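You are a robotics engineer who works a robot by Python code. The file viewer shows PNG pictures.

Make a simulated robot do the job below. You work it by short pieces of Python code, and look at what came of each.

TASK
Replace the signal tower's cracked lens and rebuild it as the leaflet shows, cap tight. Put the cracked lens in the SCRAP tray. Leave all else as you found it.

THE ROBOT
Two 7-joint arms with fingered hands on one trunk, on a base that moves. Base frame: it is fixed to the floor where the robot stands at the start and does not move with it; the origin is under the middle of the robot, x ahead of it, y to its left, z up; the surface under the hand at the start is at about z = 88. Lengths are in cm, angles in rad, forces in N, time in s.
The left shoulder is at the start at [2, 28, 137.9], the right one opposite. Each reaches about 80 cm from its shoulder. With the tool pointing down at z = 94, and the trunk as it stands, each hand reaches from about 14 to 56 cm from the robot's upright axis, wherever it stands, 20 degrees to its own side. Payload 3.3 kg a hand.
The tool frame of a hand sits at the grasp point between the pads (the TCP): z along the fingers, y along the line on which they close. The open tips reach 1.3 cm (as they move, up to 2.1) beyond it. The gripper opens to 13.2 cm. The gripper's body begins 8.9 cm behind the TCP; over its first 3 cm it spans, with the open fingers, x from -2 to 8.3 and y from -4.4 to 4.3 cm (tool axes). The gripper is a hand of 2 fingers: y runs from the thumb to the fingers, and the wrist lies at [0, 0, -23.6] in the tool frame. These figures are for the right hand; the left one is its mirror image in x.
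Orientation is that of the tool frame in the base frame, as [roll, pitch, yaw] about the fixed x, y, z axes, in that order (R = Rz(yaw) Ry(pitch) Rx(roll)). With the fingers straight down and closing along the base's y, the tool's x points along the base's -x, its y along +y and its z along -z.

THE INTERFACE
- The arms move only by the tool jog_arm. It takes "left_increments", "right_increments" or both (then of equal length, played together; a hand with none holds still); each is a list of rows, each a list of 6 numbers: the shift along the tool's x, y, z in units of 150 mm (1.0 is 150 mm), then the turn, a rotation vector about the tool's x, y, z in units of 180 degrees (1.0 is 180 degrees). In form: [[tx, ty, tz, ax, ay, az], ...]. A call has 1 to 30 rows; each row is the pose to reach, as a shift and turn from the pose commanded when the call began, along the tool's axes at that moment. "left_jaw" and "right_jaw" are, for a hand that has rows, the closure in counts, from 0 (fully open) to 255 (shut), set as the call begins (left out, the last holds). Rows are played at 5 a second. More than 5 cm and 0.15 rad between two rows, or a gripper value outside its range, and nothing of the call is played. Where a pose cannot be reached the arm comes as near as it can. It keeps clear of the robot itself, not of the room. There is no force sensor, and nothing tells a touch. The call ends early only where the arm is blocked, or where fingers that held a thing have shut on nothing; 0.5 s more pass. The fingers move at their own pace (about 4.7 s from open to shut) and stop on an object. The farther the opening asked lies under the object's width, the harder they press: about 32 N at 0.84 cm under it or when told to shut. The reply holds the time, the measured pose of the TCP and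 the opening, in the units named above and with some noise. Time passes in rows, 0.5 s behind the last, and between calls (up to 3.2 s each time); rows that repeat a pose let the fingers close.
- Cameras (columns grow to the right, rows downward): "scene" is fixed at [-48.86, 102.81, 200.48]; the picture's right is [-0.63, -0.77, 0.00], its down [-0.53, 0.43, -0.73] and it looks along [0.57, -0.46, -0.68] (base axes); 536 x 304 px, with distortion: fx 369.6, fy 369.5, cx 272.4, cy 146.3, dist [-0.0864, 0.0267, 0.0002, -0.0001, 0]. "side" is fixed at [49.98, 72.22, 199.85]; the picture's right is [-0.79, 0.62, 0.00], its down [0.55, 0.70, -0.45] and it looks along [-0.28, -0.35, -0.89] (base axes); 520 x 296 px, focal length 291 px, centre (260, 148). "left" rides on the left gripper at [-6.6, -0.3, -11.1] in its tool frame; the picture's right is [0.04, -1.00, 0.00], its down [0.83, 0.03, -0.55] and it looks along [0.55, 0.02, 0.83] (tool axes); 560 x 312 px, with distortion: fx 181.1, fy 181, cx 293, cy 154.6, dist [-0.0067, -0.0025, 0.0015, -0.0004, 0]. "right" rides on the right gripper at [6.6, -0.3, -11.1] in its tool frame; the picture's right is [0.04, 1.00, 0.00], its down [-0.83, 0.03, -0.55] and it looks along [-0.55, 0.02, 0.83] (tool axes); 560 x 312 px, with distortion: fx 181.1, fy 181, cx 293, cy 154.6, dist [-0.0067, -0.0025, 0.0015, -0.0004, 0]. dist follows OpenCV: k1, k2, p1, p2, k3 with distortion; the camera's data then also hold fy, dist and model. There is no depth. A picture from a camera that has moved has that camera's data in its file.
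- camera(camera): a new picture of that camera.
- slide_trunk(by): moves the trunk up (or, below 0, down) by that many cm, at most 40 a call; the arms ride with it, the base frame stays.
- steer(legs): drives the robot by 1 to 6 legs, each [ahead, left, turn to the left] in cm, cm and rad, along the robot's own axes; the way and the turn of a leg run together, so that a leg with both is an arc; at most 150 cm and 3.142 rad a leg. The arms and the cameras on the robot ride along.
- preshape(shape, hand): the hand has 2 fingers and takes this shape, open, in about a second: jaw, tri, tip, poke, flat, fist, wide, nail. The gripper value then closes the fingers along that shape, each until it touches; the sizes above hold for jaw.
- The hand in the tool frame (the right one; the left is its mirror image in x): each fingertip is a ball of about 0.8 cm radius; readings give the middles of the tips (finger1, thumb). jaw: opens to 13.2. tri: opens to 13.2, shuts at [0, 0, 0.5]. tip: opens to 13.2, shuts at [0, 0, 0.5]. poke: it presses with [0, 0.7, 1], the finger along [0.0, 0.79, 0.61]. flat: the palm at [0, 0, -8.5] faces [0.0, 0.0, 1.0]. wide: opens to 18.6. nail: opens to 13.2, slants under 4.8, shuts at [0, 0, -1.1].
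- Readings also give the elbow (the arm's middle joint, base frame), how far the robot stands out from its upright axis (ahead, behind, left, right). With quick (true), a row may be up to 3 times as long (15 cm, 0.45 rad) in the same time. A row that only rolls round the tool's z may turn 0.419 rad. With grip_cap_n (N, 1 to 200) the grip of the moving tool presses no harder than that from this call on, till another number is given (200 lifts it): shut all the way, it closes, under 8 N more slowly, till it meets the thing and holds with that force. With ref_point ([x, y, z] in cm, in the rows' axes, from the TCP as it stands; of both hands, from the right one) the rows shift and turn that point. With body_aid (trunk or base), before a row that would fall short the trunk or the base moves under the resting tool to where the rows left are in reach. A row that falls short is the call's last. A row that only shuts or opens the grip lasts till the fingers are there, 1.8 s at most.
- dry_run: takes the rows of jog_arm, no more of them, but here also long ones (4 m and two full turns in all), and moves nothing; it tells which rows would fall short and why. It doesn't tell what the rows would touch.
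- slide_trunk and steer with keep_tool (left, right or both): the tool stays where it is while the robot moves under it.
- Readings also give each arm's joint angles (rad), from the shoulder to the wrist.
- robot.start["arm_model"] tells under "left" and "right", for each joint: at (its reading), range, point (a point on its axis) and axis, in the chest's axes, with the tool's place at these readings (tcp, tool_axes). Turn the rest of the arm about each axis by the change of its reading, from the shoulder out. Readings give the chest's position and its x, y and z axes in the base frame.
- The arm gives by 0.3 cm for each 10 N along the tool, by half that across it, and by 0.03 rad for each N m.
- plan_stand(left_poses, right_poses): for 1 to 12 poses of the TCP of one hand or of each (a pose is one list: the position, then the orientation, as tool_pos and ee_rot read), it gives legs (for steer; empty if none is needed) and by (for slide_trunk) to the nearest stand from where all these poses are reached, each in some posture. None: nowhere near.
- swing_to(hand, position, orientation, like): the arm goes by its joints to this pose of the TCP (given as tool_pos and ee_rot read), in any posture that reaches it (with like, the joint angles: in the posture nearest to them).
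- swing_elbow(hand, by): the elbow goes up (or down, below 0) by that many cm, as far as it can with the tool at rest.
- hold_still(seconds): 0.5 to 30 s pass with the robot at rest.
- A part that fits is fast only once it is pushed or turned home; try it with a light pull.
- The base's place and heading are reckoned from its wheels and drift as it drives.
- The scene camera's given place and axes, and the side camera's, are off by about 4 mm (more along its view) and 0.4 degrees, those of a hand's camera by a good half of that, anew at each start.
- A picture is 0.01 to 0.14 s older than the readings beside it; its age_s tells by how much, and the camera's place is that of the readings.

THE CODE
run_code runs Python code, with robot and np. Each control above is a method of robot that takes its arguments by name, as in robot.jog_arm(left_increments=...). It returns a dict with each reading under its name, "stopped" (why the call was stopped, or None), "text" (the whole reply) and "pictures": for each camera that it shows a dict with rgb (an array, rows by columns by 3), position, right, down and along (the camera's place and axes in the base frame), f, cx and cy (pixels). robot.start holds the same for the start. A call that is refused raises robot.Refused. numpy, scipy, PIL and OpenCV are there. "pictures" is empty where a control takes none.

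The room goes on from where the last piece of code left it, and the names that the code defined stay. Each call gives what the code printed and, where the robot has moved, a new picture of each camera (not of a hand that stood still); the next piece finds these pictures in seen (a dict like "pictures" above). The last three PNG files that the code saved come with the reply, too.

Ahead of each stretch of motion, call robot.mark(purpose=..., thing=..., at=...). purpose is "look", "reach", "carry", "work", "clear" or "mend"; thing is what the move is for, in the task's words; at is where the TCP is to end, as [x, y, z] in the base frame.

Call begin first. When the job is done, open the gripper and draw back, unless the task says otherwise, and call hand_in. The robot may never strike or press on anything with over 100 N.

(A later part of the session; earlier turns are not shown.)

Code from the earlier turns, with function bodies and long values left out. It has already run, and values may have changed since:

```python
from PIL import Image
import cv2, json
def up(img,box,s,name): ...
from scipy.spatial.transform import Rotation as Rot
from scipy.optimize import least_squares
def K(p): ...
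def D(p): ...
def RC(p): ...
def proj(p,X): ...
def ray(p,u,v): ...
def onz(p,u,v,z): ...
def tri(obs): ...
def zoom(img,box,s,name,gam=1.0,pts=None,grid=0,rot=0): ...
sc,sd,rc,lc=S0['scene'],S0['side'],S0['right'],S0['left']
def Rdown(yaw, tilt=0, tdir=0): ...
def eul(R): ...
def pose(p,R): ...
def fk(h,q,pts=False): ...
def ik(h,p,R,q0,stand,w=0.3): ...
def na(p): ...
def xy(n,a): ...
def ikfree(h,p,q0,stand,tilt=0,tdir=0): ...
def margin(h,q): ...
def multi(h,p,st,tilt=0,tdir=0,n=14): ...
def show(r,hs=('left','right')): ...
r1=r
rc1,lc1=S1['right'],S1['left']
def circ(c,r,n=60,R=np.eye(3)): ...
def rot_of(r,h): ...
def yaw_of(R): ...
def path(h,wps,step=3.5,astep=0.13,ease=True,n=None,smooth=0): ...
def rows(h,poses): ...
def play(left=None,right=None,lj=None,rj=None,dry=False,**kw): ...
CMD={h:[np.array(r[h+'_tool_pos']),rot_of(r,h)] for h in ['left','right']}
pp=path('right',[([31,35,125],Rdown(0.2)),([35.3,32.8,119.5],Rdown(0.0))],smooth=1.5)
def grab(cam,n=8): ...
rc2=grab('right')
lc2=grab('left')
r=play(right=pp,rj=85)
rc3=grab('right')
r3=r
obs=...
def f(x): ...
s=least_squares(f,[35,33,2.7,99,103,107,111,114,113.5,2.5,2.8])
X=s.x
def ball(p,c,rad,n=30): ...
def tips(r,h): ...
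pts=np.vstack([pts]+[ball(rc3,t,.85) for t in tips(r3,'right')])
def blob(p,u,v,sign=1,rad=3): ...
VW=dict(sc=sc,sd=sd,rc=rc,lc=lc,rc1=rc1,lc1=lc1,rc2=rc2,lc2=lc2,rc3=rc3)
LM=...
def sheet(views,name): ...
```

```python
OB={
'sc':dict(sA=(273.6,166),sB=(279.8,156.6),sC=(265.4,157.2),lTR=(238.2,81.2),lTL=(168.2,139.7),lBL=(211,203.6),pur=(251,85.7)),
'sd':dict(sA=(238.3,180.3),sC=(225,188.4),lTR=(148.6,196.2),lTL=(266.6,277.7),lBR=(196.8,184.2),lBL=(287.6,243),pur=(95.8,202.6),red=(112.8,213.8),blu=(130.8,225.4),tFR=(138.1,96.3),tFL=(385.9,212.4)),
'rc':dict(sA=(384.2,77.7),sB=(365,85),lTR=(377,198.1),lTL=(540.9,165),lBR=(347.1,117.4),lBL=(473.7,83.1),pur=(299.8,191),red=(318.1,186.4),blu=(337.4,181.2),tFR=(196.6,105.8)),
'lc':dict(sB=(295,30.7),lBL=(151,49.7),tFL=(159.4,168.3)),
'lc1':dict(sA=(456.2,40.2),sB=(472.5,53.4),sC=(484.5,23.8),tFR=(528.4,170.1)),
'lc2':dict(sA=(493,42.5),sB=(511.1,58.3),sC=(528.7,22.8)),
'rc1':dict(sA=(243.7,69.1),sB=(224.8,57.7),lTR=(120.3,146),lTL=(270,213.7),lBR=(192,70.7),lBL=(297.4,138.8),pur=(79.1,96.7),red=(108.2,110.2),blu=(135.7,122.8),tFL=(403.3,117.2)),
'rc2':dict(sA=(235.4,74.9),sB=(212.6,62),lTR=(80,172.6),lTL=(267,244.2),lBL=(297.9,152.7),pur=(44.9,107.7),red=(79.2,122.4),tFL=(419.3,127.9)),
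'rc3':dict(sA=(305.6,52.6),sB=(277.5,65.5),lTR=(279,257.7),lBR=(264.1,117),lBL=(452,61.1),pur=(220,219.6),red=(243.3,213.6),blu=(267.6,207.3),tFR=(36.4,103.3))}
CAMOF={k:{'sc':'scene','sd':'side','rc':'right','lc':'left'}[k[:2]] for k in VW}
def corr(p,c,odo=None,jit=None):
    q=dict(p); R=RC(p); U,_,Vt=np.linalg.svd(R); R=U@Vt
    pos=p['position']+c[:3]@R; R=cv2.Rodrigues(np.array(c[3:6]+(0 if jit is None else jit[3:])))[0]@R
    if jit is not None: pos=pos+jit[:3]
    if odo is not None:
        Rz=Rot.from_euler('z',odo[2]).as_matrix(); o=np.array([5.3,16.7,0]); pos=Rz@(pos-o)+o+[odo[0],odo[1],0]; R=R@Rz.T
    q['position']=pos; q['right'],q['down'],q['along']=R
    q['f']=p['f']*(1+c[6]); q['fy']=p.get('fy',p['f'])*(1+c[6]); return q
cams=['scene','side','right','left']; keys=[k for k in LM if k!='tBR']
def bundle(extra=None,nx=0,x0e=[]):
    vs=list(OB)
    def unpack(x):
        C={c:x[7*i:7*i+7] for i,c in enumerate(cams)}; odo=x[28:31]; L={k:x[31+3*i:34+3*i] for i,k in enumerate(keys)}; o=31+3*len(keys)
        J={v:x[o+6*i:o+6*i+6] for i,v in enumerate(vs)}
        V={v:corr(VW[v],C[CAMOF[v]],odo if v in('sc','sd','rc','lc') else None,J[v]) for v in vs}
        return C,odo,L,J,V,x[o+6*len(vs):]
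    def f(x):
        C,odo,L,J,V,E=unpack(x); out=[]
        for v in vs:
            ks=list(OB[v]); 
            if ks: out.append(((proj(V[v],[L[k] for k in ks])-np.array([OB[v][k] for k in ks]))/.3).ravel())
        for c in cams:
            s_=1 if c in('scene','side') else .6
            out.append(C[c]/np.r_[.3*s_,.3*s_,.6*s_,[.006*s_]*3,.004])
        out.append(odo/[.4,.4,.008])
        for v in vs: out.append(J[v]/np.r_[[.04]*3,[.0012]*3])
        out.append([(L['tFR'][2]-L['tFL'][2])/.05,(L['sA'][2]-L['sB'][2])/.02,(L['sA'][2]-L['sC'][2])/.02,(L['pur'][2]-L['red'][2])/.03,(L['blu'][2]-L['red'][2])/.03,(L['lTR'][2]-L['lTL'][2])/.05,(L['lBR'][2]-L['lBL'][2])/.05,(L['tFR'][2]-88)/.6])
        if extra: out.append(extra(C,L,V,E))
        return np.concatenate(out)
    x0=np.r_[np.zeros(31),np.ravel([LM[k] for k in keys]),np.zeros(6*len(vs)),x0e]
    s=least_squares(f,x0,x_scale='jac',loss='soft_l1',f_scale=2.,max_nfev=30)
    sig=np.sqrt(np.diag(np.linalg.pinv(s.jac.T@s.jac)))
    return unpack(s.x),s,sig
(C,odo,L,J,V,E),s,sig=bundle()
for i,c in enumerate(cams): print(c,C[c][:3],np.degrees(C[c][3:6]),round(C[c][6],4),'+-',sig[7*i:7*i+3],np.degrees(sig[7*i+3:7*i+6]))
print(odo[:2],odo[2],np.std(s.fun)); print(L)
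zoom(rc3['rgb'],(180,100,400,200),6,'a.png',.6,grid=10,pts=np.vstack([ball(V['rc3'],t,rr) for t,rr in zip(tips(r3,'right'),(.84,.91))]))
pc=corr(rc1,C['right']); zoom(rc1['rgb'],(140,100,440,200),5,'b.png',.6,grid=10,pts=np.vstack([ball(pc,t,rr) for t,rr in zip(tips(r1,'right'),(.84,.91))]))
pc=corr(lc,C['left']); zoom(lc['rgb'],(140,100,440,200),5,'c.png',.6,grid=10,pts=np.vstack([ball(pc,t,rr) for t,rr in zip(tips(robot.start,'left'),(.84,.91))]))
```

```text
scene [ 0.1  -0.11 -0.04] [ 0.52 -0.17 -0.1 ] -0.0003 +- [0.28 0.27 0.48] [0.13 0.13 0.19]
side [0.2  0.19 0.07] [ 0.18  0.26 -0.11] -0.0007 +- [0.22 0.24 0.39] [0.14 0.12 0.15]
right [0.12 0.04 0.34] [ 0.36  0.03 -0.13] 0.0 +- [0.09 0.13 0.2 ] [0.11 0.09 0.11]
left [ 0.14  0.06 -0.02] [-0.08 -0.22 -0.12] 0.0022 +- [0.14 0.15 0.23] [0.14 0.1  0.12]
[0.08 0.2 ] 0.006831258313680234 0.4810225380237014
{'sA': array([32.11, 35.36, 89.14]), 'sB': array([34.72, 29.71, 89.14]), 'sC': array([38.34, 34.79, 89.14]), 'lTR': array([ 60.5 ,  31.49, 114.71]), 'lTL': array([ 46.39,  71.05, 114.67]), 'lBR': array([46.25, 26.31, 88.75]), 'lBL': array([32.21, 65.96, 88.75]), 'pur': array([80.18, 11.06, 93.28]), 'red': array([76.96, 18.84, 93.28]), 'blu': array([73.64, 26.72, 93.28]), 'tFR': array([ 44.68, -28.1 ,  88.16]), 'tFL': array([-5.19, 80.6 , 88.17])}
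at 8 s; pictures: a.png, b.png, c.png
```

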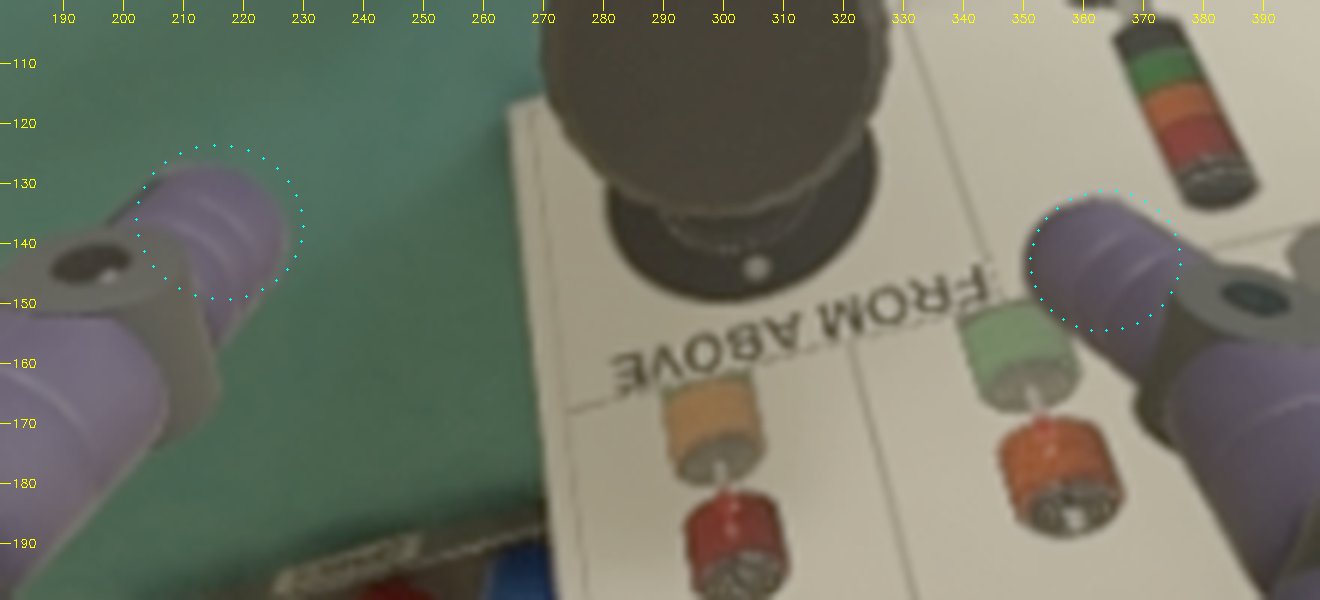

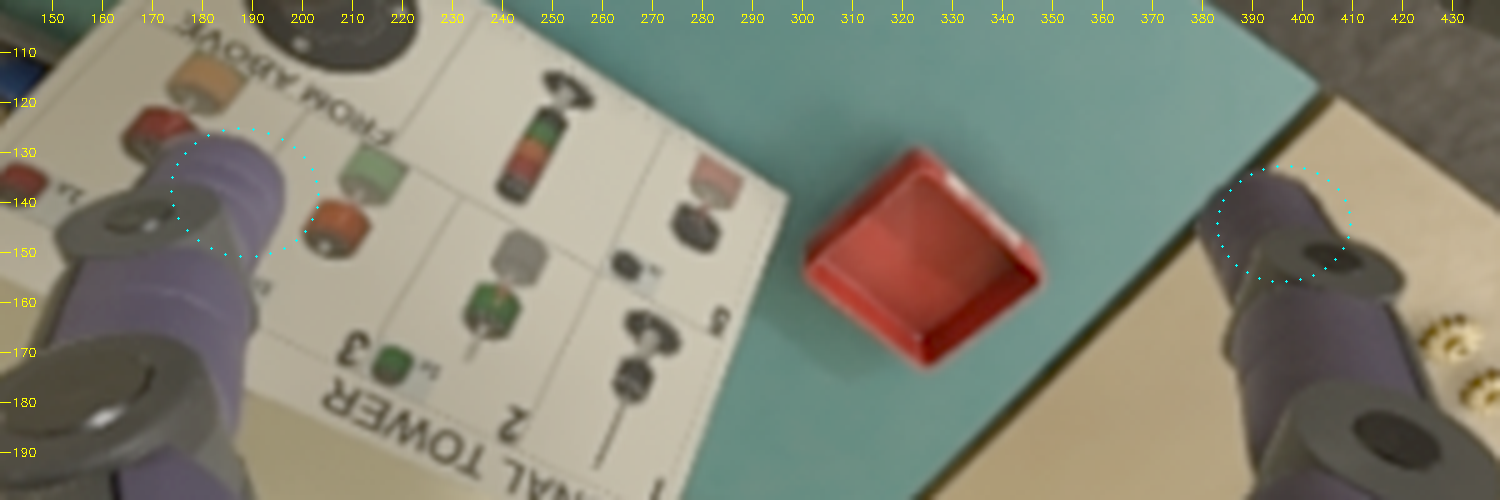

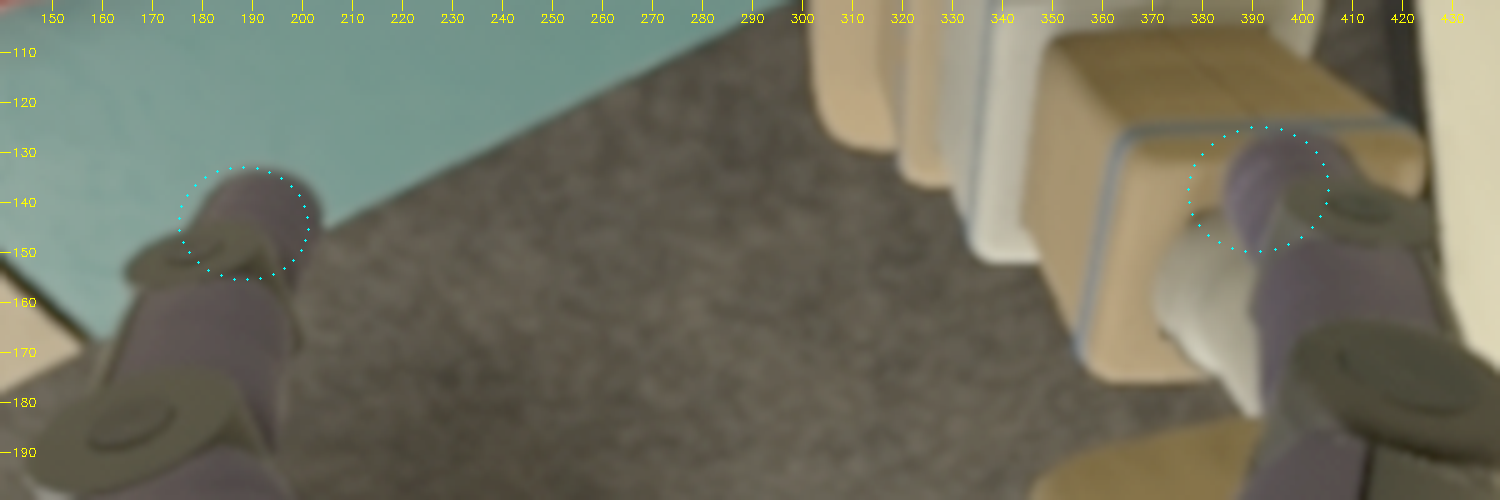

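```python
name={id(v):k for k,v in VW.items()}
obsT=[(name[id(p)],i,uv) for p,i,uv in obs]
obsT+=[('lc1',0,[(498.3,49),(501,39.5),(507,31.5),(515,26.3),(501,56)]),('lc1',1,[(518.5,51),(521.5,42),(528,33),(536,27),(521,58)]),('lc1',2,[(543.5,54),(546,45),(552,37.5),(559,31)]),
('rc',0,[(379.3,97),(382,91),(387,87),(392,85.5)]),('rc',1,[(385.3,103),(388,95.5),(393,91),(400,88.7)]),('rc',2,[(392.7,107),(396,101),(401,96.3),(406,94)]),('rc',3,[(401,115),(403.5,108),(409,102.5),(417,99.3)])]
def f(x):
    out=[]
    for v_,i,uv in obsT:
        rr=x[2] if i<4 else x[5+i]
        for u,v in uv: out.append(np.linalg.norm(onz(V[v_],u,v,x[3+i])[:2]-x[:2])-rr)
    return np.array(out)
s=least_squares(f,[35,33,2.7,99,103,107,111,114,113.5,2.5,2.8],loss='soft_l1',f_scale=.05); print(s.x,np.std(s.fun)); X=s.x
for v_,box,sc_,nm in [('rc3',(250,30,350,150),9,'a.png'),('rc2',(145,48,250,130),11,'b.png'),('sc',(250,100,300,175),12,'c.png')]:
    pts=np.vstack([proj(V[v_],circ([*X[:2],X[3+i]],X[2] if i<4 else X[5+i])) for i in (2,3,4,5)])
    zoom(V[v_]['rgb'],box,sc_,nm,.55,grid=10,pts=pts)
```

```text
[ 35.02  33.32   2.83  99.69 103.72 107.93 112.18 114.17 113.83   2.35
   2.75] 0.06903428812179654
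at 8 s; pictures: a.png, b.png, c.png
```

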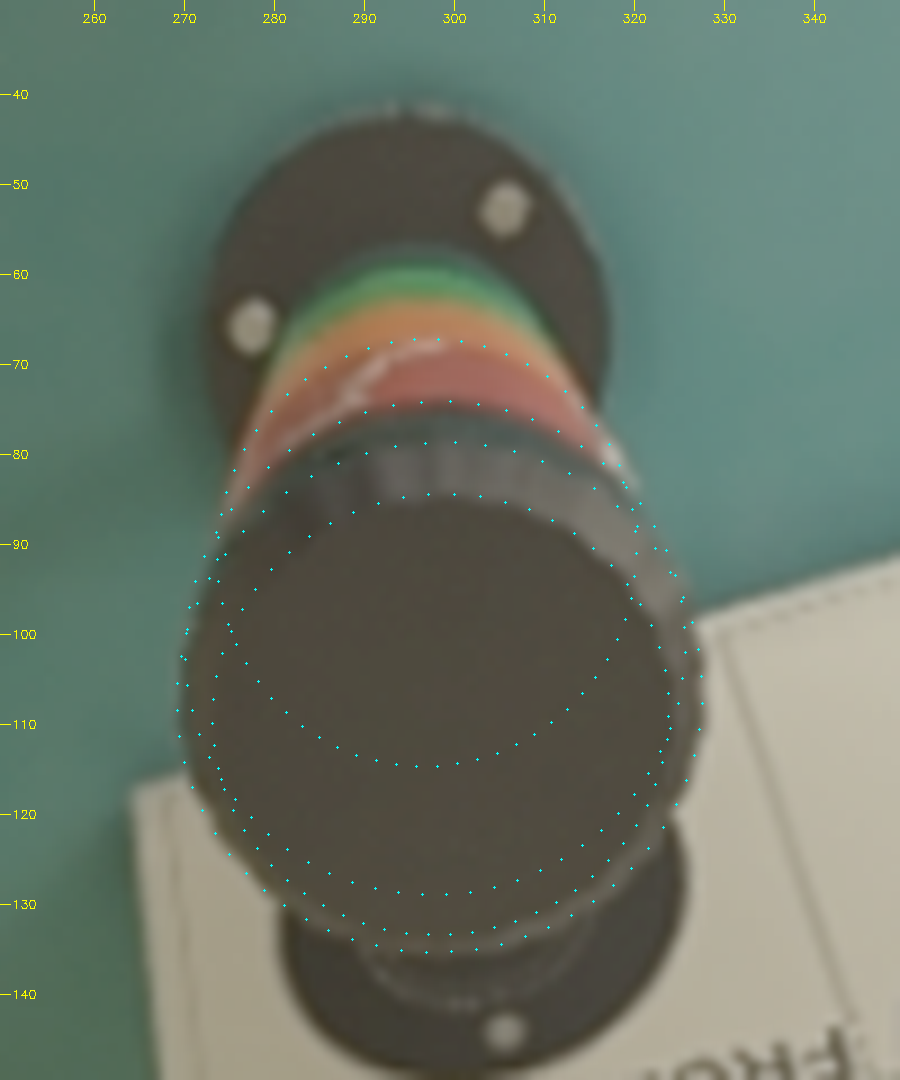

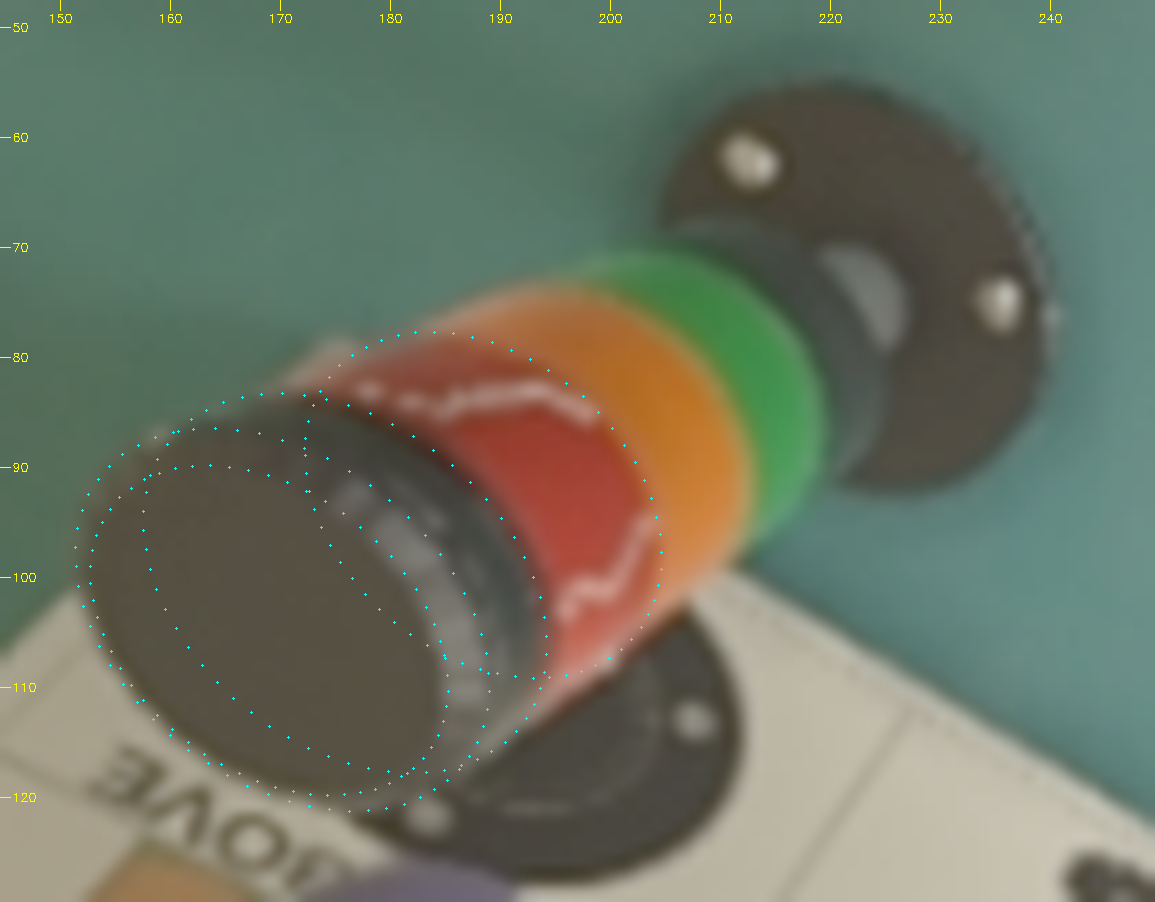

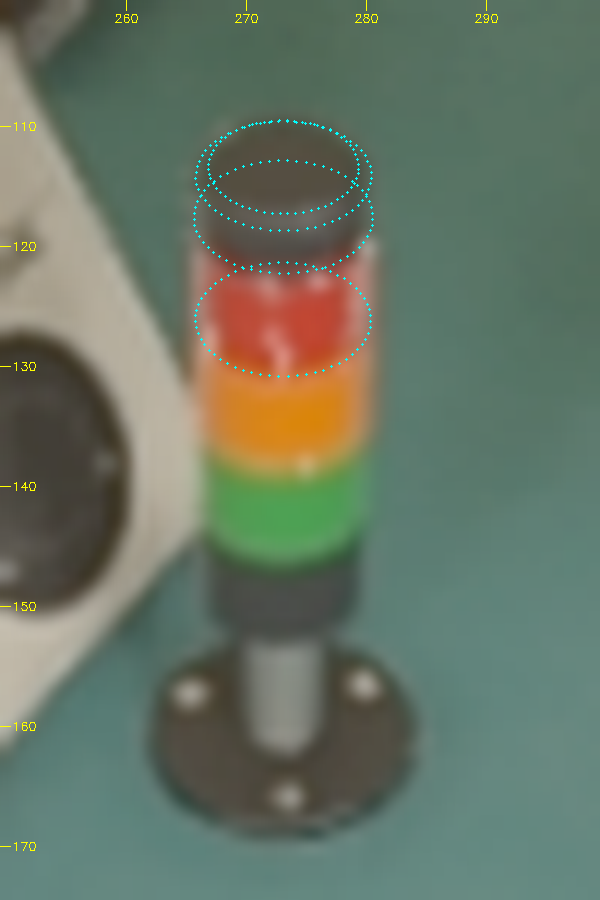

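```python
TW=np.array([35.03,33.32])
def jaw(w): return int(round((13.2-w)/13.2*255))
def cgrab(cam,n=8):
    p=grab(cam,n); q=corr(p,C[cam],odo if cam in('scene','side') else None); q['raw']=p; return q
robot.mark(purpose='reach',thing="signal tower's cap",at=[35.03,33.32,113.6])
r=play(right=path('right',[([*TW,116],Rdown(-.13)),([*TW,113.6],Rdown(-.2))],step=2),rj=jaw(6.9)); r4=r
p4=cgrab('right'); print(r['right_fingertips'])
pts=np.vstack([proj(p4,circ([*X[:2],X[3+i]],X[2] if i<4 else X[5+i])) for i in (3,4,5)]+[ball(p4,t,.85) for t in tips(r,'right')])
zoom(p4['rgb'],(200,30,390,200),6,'a.png',.55,grid=10,pts=pts)
zoom(cgrab('scene')['rgb'],(245,80,305,175),10,'b.png',.6,grid=10)
```

```text
right pos [34.91, 33.07, 113.72] err [-0.12 -0.25  0.12] roterr [0.001, -0.005, 0.001] w 6.91 q [2.48, 0.25, -2.02, 2.04, -0.99, 0.69, 2.92]
[[-0.01, 4.22, 0.47], [-0.01, -4.4, 0.44]]
at 9 s; pictures: scene, right, side, a.png, b.png
```

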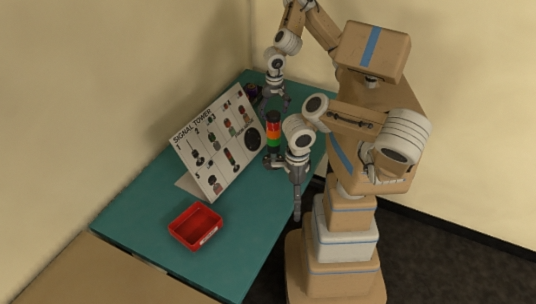

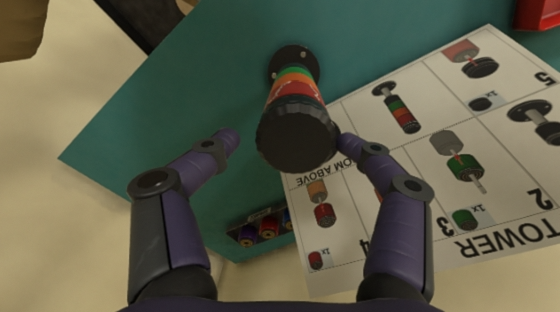

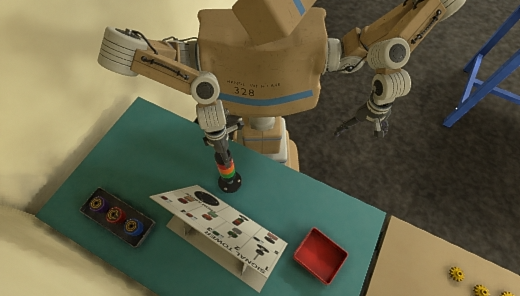

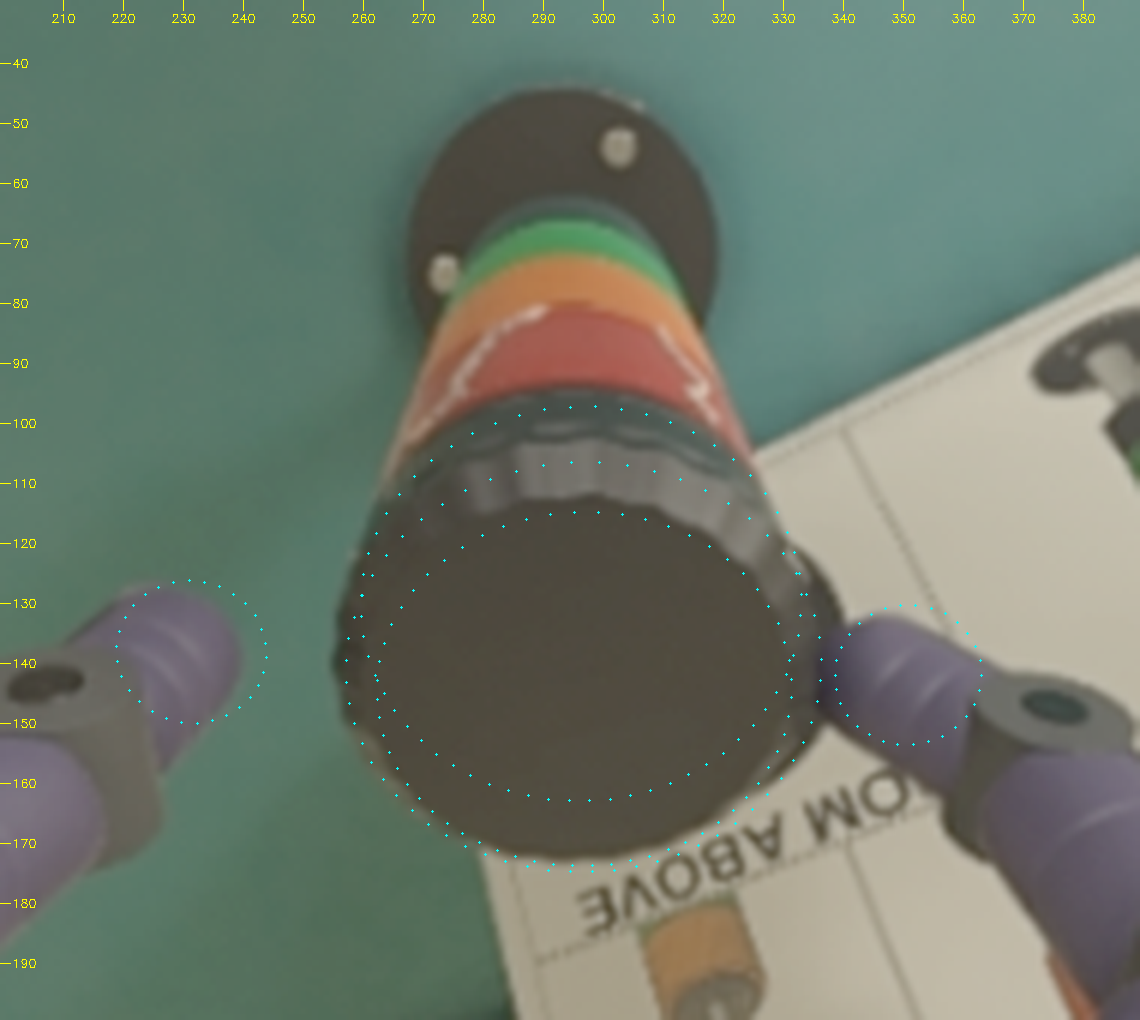

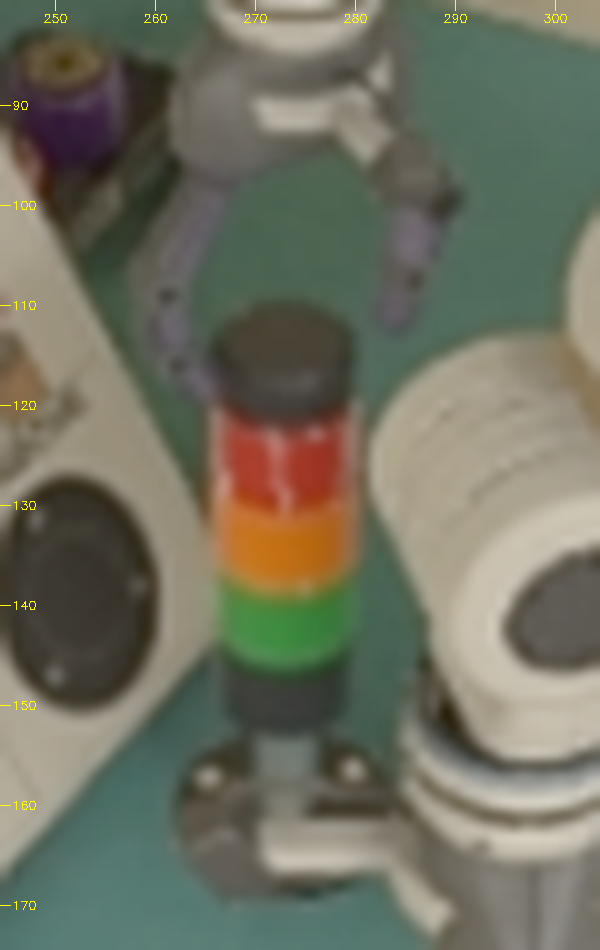

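```python
from scipy.ndimage import map_coordinates, gaussian_filter
print([robot.camera(camera='right')['pictures']['right']['position'] for i in range(3)])
def edge_at(img,uv,nrm,w,rad=3.):
    g=img@np.array(w,float); t=np.arange(-rad-1,rad+1.01,.1); out=[]
    for (u,v),n_ in zip(uv,nrm):
        tg=np.array([-n_[1],n_[0]])
        pr=np.mean([map_coordinates(g,[v+t*n_[1]+k*tg[1],u+t*n_[0]+k*tg[0]],order=1) for k in (-1,0,1)],0)
        d=gaussian_filter(pr,6,order=1,mode='nearest'); i=10+np.argmax(d[10:-10]); out.append((u+t[i]*n_[0],v+t[i]*n_[1],d[i]*10))
    return np.array(out)
def arc_edges(p,c,rr,angs,w,rad=3.,shift=(0,0)):
    # angles in degrees from the side facing the camera; w: colour weights that rise outward
    a0=np.arctan2(*(p['position'][:2]-np.array(c[:2]))[::-1]); t=a0+np.radians(angs); e=np.c_[np.cos(t),np.sin(t),0*t]; e2=np.c_[np.cos(t+.01),np.sin(t+.01),0*t]
    uv=proj(p,np.array(c)+rr*e); tg=proj(p,np.array(c)+rr*e2)-uv; n_=np.c_[tg[:,1],-tg[:,0]]; n_/=np.linalg.norm(n_,axis=1)[:,None]
    n_*=np.sign(((proj(p,np.array(c)+1.05*rr*e)-uv)*n_).sum(1))[:,None]
    return edge_at(p['rgb'].astype(float),uv+shift,n_,w,rad)
VW['rc4']=p4['raw']; CAMOF['rc4']='right'; V['rc4']=p4
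sheet(['rc4'],'b.png')
EO=[]
for v_,sh in [('rc2',(0,0)),('rc3',(0,0)),('rc4',(0,-2.)),('rc1',(0,0)),('rc',(0,0))]:
    p=V[v_]; an=np.arange(-45,46,10)
    EO.append((v_,1,arc_edges(p,[*X[:2],X[4]],X[2],an,[-1,.5,0],2,np.array(sh)*.6)))
    EO.append((v_,2,arc_edges(p,[*X[:2],X[5]],X[2],an,[0,1,-1],2,np.array(sh)*.8)))
    EO.append((v_,3,arc_edges(p,[*X[:2],X[6]],X[2],an,[1,-.6,0],2.5,sh)))
EO.append(('rc4',5,arc_edges(p4,[*X[:2],X[8]],X[10],np.r_[np.arange(75,240,7)],[1,1,1],3,(-1,-1))))
EO.append(('rc3',5,arc_edges(V['rc3'],[*X[:2],X[8]],X[10],np.r_[np.arange(80,140,7),np.arange(245,280,7)],[1,1,1],2)))
EO.append(('rc2',5,arc_edges(V['rc2'],[*X[:2],X[8]],X[10],np.r_[np.arange(95,240,9)],[1,1,1],2)))
zoom(p4['rgb'],(200,30,390,200),6,'a.png',.55,grid=10,pts=np.vstack([e[:,:2] for v_,i,e in EO if v_=='rc4']))
zoom(rc2['rgb'],(145,48,250,130),9,'c.png',.55,grid=10,pts=np.vstack([e[:,:2] for v_,i,e in EO if v_=='rc2']))
```

```text
[array([ 28.26,  34.01, 124.95]), array([ 28.26,  34.01, 124.95]), array([ 28.26,  34.01, 124.95])]
at 9 s; pictures: b.png, a.png, c.png
```

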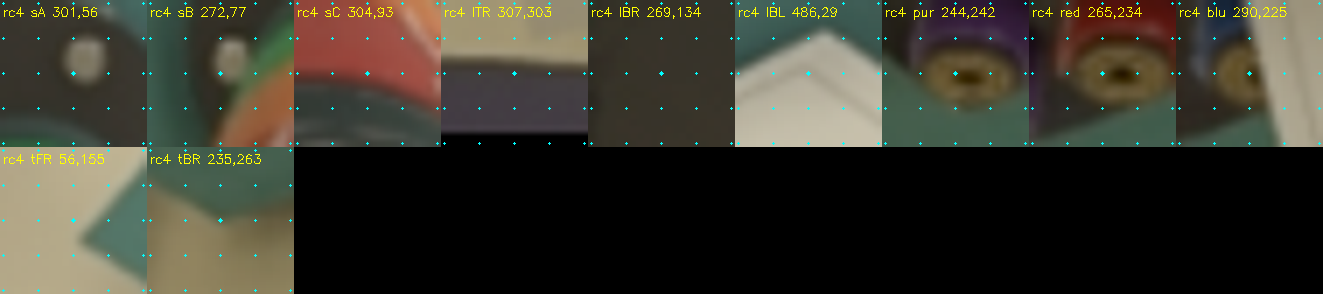

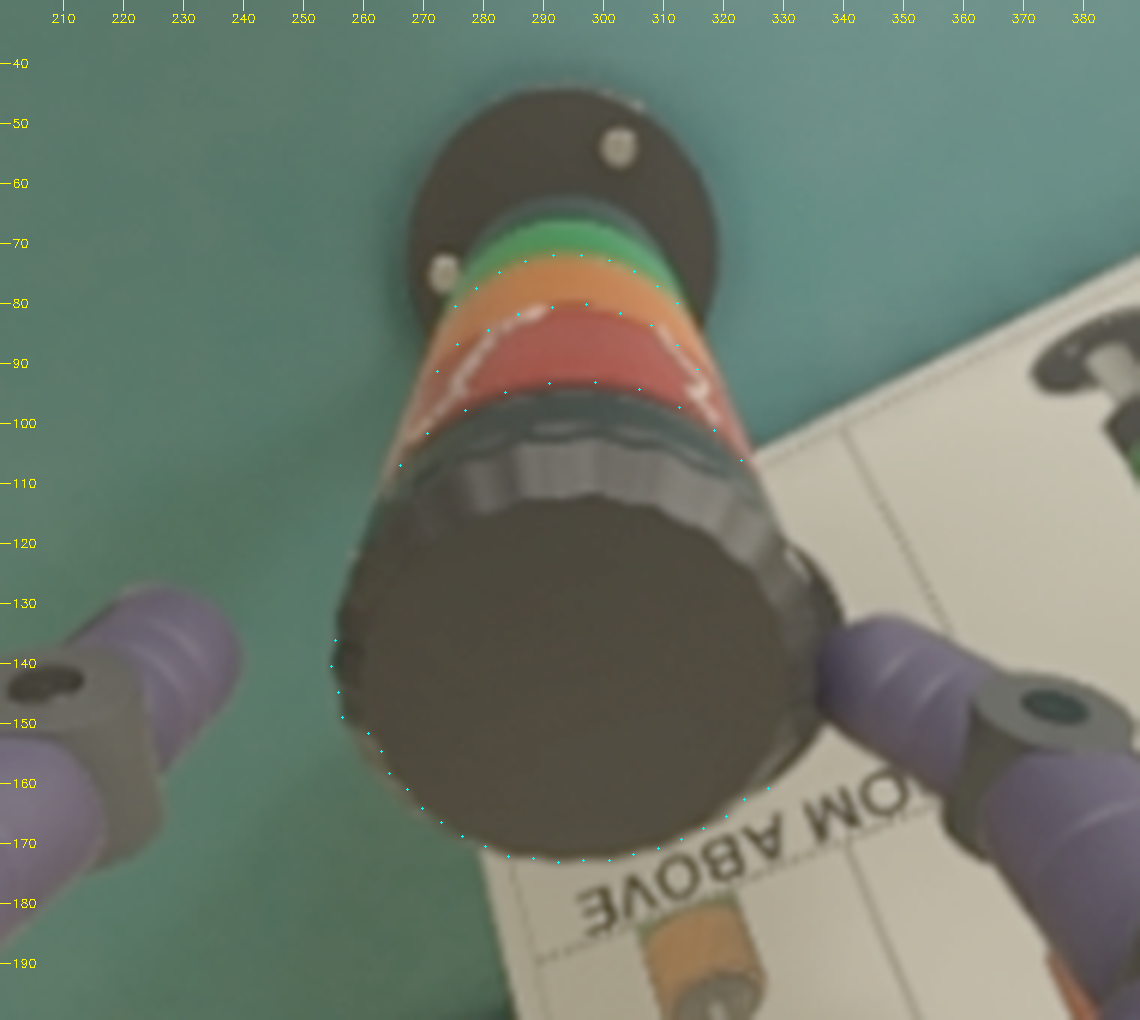

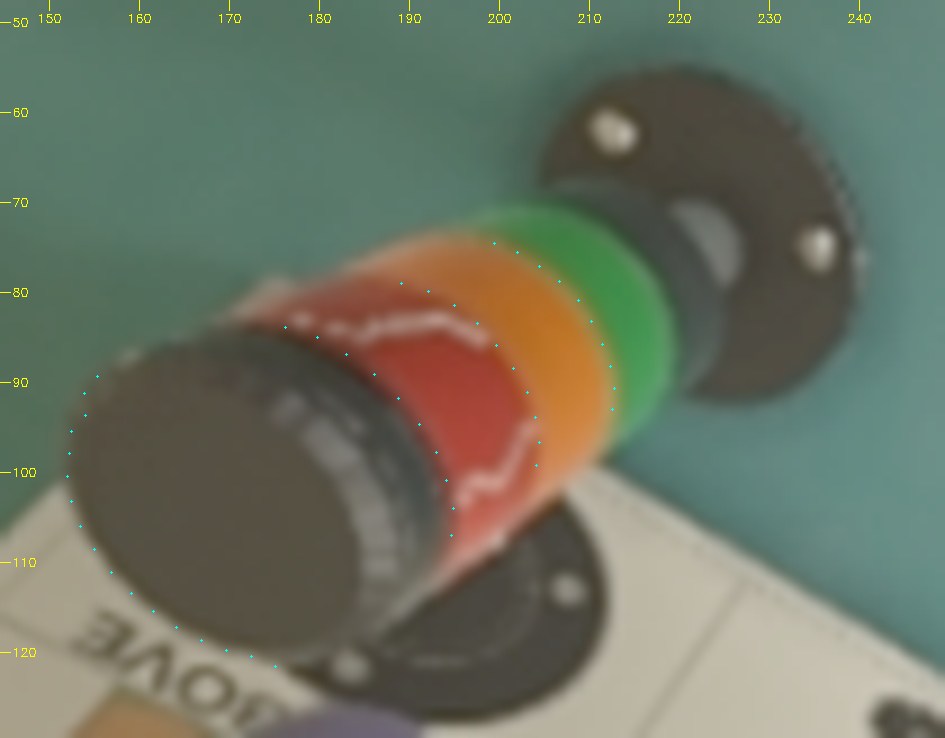

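```python
OB['rc4']=dict(sA=(302.6,53.9),sB=(273.6,75),lBL=(488.4,22.5),pur=(246,242.5),red=(267.8,234.2),tFR=(56.5,157.8))
def onzv(p,uv,z):
    n=cv2.undistortPoints(np.array(uv,float)[:,:2].reshape(-1,1,2).copy(),K(p),D(p)).reshape(-1,2); d=np.c_[n,np.ones(len(n))]@RC(p)
    t=(z-p['position'][2])/d[:,2]; return p['position']+d*t[:,None],t
EO2=[e for e in EO if e[1]<4]+[o for o in obsT if o[0]=='lc1' and o[1] in(1,2)]
e4=[e for v_,i,e in EO if v_=='rc4' and i==5][0]
EO2+=[('rc4',4,np.vstack([e4[9:21,:2],[(296,112),(283,113.3),(309,114),(319,120),(326,128)]])),('rc4',5,np.vstack([e4[:4,:2],[(296,102.3),(284,104),(309,104.3),(320,110)]])),
('rc3',4,[(298,84.6),(290,86),(311,87.5),(320,95.5),(324.3,110)]),('rc3',5,[(269.3,106),(270.3,114),(327.8,106),(326.5,115),(298,78.5)]),
('rc2',4,[(184.5,111),(182,102),(176,95),(152.2,100.5),(155,108.5),(161.5,115.5),(170,119.7)])]
def extra(C,L,V,E):
    out=[]
    for v_,i,uv in EO2:
        P_,t=onzv(V[v_],uv,E[2+i]); rr=E[2] if i<4 else E[4+i]
        out.append((np.linalg.norm(P_[:,:2]-E[:2],axis=1)-rr)*181/t/.6)
    out.append(((L['sA']+L['sB']+L['sC'])[:2]/3-E[:2])/.08)
    return np.concatenate(out)
(C,odo,L,J,V,E),s,sig=bundle(extra,x0e=[35,33.3,2.8,103.7,107.9,112.1,114.2,113.6,2.4,2.8])
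for i,c in enumerate(cams): print(c,C[c][:3],np.degrees(C[c][3:6]),round(C[c][6],4),'+-',sig[7*i:7*i+3],np.degrees(sig[7*i+3:7*i+6]))
print(odo[:2],odo[2],np.std(s.fun)); print(L); print(E,sig[-10:]); print({k:(v[:3],np.degrees(v[3:])) for k,v in J.items() if k[0]=='r'})
p=V['rc4']; pts=np.vstack([proj(p,circ([*E[:2],E[2+i]],E[2] if i<4 else E[4+i])) for i in (3,4,5)]+[ball(corr(VW['rc4'],C['right']),t,.82) for t in tips(r4,'right')])
zoom(p4['rgb'],(200,30,390,200),6,'a.png',.55,grid=10,pts=pts)
for rr_,pp_ in [(robot.start,rc),(r1,rc1),(r3,rc3),(r4,VW['rc4'])]: print(rot_of(rr_,'right').T@(pp_['position']-rr_['right_tool_pos']),np.round(RC(pp_)@rot_of(rr_,'right'),4).tolist())
```

```text
scene [ 0.11 -0.12  0.04] [ 0.53 -0.16 -0.05] 0.0002 +- [0.28 0.27 0.47] [0.13 0.13 0.18]
side [0.23 0.23 0.17] [ 0.16  0.24 -0.06] -0.0003 +- [0.22 0.24 0.39] [0.14 0.12 0.14]
right [0.24 0.06 0.37] [ 0.29 -0.02 -0.11] 0.0002 +- [0.07 0.11 0.17] [0.08 0.08 0.1 ]
left [0.09 0.07 0.02] [-0.05 -0.21 -0.09] 0.0027 +- [0.13 0.14 0.2 ] [0.12 0.09 0.11]
[-0.03  0.22] 0.006870159265428957 0.4795548563494059
{'sA': array([31.95, 35.45, 89.23]), 'sB': array([34.54, 29.82, 89.23]), 'sC': array([38.14, 34.89, 89.23]), 'lTR': array([ 60.29,  31.62, 114.71]), 'lTL': array([ 46.19,  71.09, 114.68]), 'lBR': array([46.06, 26.43, 88.8 ]), 'lBL': array([32.03, 66.  , 88.81]), 'pur': array([79.94, 11.24, 93.32]), 'red': array([76.71, 19.01, 93.32]), 'blu': array([73.38, 26.87, 93.31]), 'tFR': array([ 44.51, -27.87,  88.23]), 'tFL': array([-5.33, 80.6 , 88.23])}
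[ 34.84  33.42   2.71 103.69 107.86 111.84 114.45 113.93   2.34   2.74] [0.09 0.08 0.03 0.2  0.19 0.19 0.19 0.2  0.02 0.02]
{'rc': (array([ 0.01, -0.  , -0.01]), array([0.06, 0.01, 0.  ])), 'rc1': (array([-0.03,  0.01, -0.  ]), array([-0.  , -0.05, -0.03])), 'rc2': (array([ 0.02, -0.01,  0.06]), array([ 0.03,  0.03, -0.03])), 'rc3': (array([-0.1 , -0.03, -0.02]), array([-0.07,  0.04,  0.05])), 'rc4': (array([ 0.1 ,  0.02, -0.02]), array([ 0.  , -0.04,  0.  ]))}
[  6.73  -0.44 -11.12] [[0.0408, 0.9992, -0.0003], [-0.8326, 0.0338, -0.5528], [-0.5523, 0.0228, 0.8334]]
[  6.65  -0.38 -11.05] [[0.0414, 0.9992, -0.0001], [-0.8331, 0.0344, -0.5521], [-0.5516, 0.023, 0.8338]]
[  6.54  -0.23 -11.12] [[0.0402, 0.9992, -0.001], [-0.8324, 0.0331, -0.5532], [-0.5527, 0.023, 0.833]]
[  6.65  -0.37 -11.26] [[0.0408, 0.9992, 0.0006], [-0.8323, 0.0344, -0.5533], [-0.5528, 0.0221, 0.8331]]
at 9 s; pictures: a.png
```

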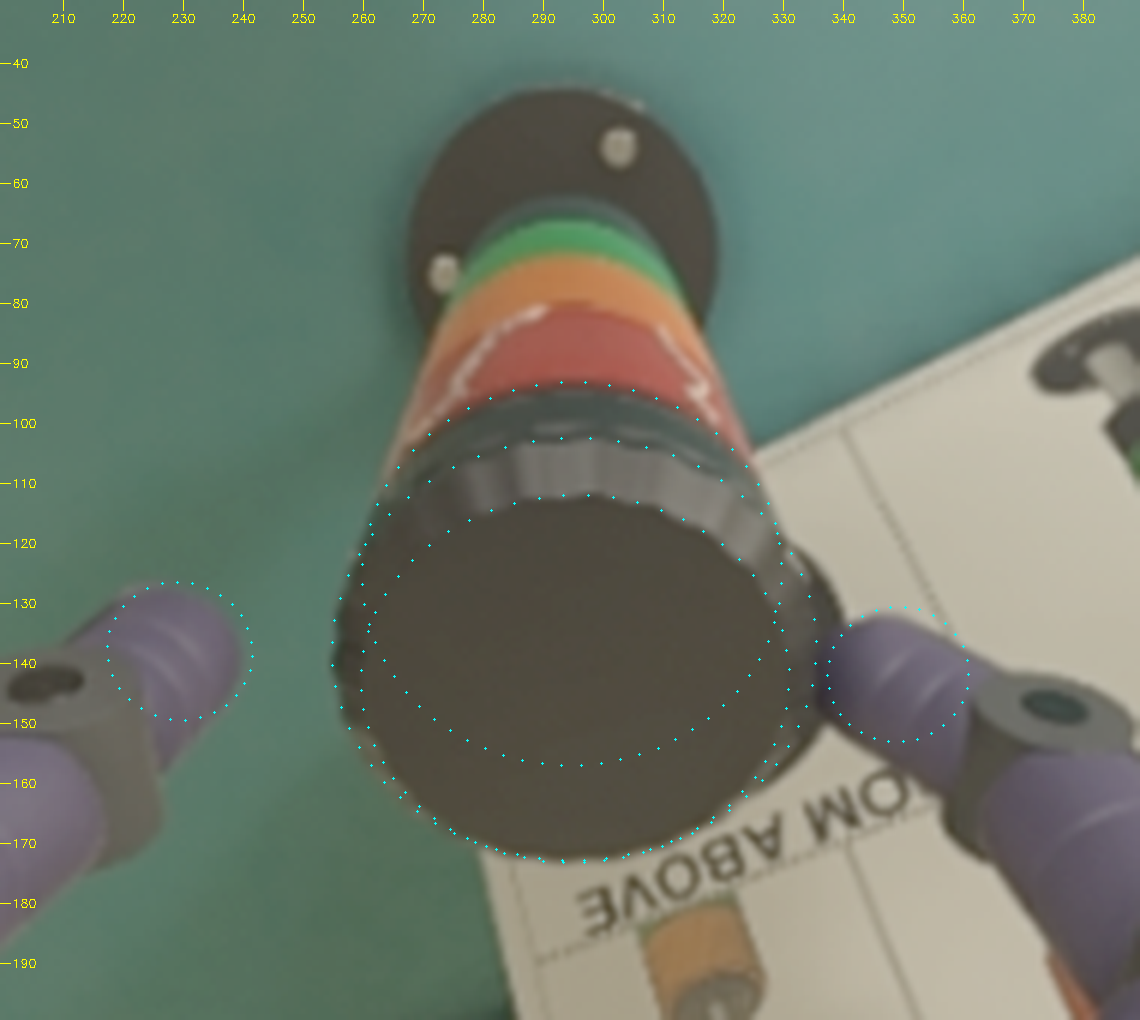

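```python
CAMT={'right':np.array([6.63,-.34,-11.13]),'left':np.array([-6.63,-.34,-11.13])}
CAMR={'right':np.array([[0.0408,0.9992,-0.0002],[-0.8326,0.0339,-0.5529],[-0.5524,0.0227,0.8333]])}
CAMR['left']=CAMR['right']*np.array([[1,-1,-1],[-1,1,1],[-1,1,1]])
def tcp_from(p,h):
    p=p.get('raw',p); R=RC(p).T@CAMR[h]; return p['position']-R@CAMT[h],R
CMD['right'][0]=CMD['right'][0]+[-.06,-.22,.15]
TW=np.array([34.82,33.44])
r=play(right=path('right',[([*TW,113.55],Rdown(-.2))],n=1))
r=play(right=[tuple(CMD['right'])]*2,rj=255); r5=r
p5=cgrab('right'); print(r['right_fingertips'],tcp_from(p5,'right')[0]); print(r['text'])
def capov(p,c=None,dz=0,R=np.eye(3)):
    c=E[:2] if c is None else c
    return np.vstack([proj(p,circ([*c,E[2+i]+dz],E[2] if i<4 else E[4+i])) for i in (3,4,5)])
zoom(p5['rgb'],(200,30,390,200),6,'a.png',.55,grid=10,pts=np.vstack([capov(p5)]+[ball(p5,t,.82) for t in tips(r,'right')]))
```

```text
right pos [34.9, 33.22, 113.53] err [ 0.08 -0.22 -0.02] roterr [-0.001, -0.005, 0.002] w 6.91 q [2.47, 0.24, -2.03, 2.03, -0.99, 0.68, 2.92]
right pos [34.9, 33.17, 113.48] err [ 0.08 -0.27 -0.07] roterr [0.001, -0.005, 0.001] w 4.84 q [2.47, 0.24, -2.03, 2.03, -0.99, 0.68, 2.92]
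[[0.01, 3.28, 0.54], [0.02, -3.1, 0.51]] [ 34.96  33.3  113.47]
clock: 11.0
left_tool_pos: [-2.92, 56.45, 119.83]
left_ee_rot: [-3.138, -0.002, -2.211]
left_width: 13.2
left_shape: jaw
left_fingertips: [[-0.05, 7.44, 0.52], [-0.02, -7.53, 0.51]]
left_joint angles: [-0.117, 2.557, 0.602, 2.222, -0.995, 0.899, -1.817]
left_elbow: [-24.41, 48.04, 152.62]
right_tool_pos: [34.9, 33.17, 113.48]
right_ee_rot: [3.14, 0.005, 2.943]
right_width: 4.84
right_shape: jaw
right_fingertips: [[0.01, 3.28, 0.54], [0.02, -3.1, 0.51]]
right_joint angles: [2.473, 0.244, -2.026, 2.033, -0.988, 0.675, 2.92]
right_elbow: [43.94, 13.63, 149.53]
right joints allow a turn about the tool's z of: [0.175, -6.109]
trunk travel left (down, up): [-56.0, 20.1]
robot x, y, heading: [5.38, 16.45, 0.933]
stands out: [37.7, 30.5, 50.1, 39.1]
chest position: [5.45, 16.84, 127.77]
chest axes: [[0.5976, 0.8017, -0.0118], [-0.8018, 0.5976, -0.0007], [0.0065, 0.0098, 0.9999]]
at 11 s; pictures: scene, right, side, a.png
```

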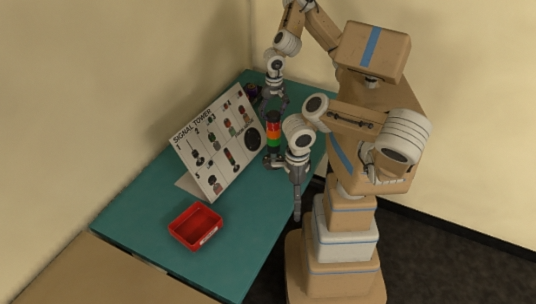

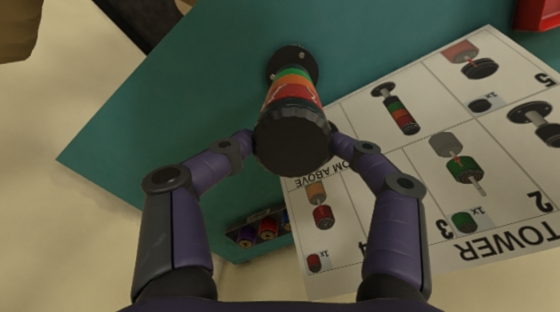

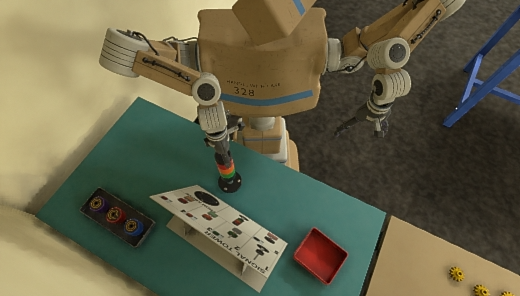

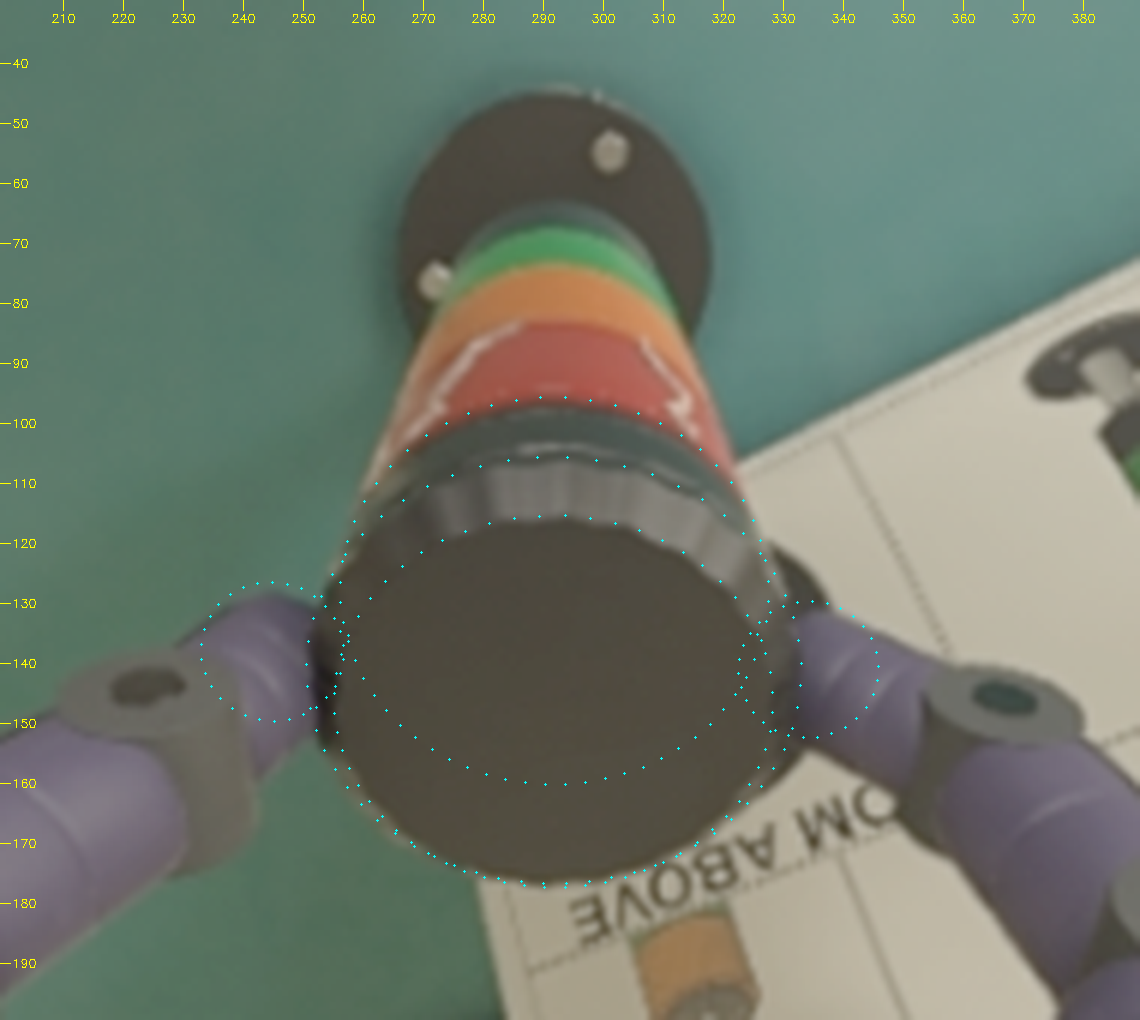

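```python
robot.mark(purpose='work',thing="signal tower's cap (unscrew)",at=[*map(float,TW),114.0])
def screw(y0,y1,p0,p1,step=0.35):
    n=int(np.ceil(abs(y1-y0)/step)); return [(np.array(p0)+(np.array(p1)-np.array(p0))*t,Rdown(y0+(y1-y0)*t)) for t in np.arange(1,n+1)/n]
r=play(right=screw(-.2,.7,CMD['right'][0],[34.8,33.5,113.6],.23)); r6=r
p6=cgrab('right'); print(r['right_fingertips'],tcp_from(p6,'right')[0])
zoom(p6['rgb'],(200,30,390,200),6,'a.png',.55,grid=10,pts=np.vstack([capov(p6),proj(p6,[L[k] for k in ('sA','sB','sC')])]))
```

```text
right pos [34.94, 33.36, 113.54] err [ 0.14 -0.14 -0.06] roterr [-0.0, -0.0, -0.002] w 4.82 q [2.53, 0.22, -2.11, 2.03, -0.88, 0.7, 2.04]
[[0.01, 3.28, 0.54], [0.02, -3.1, 0.51]] [ 35.03  33.54 113.55]
at 12 s; pictures: scene, right, side, a.png
```

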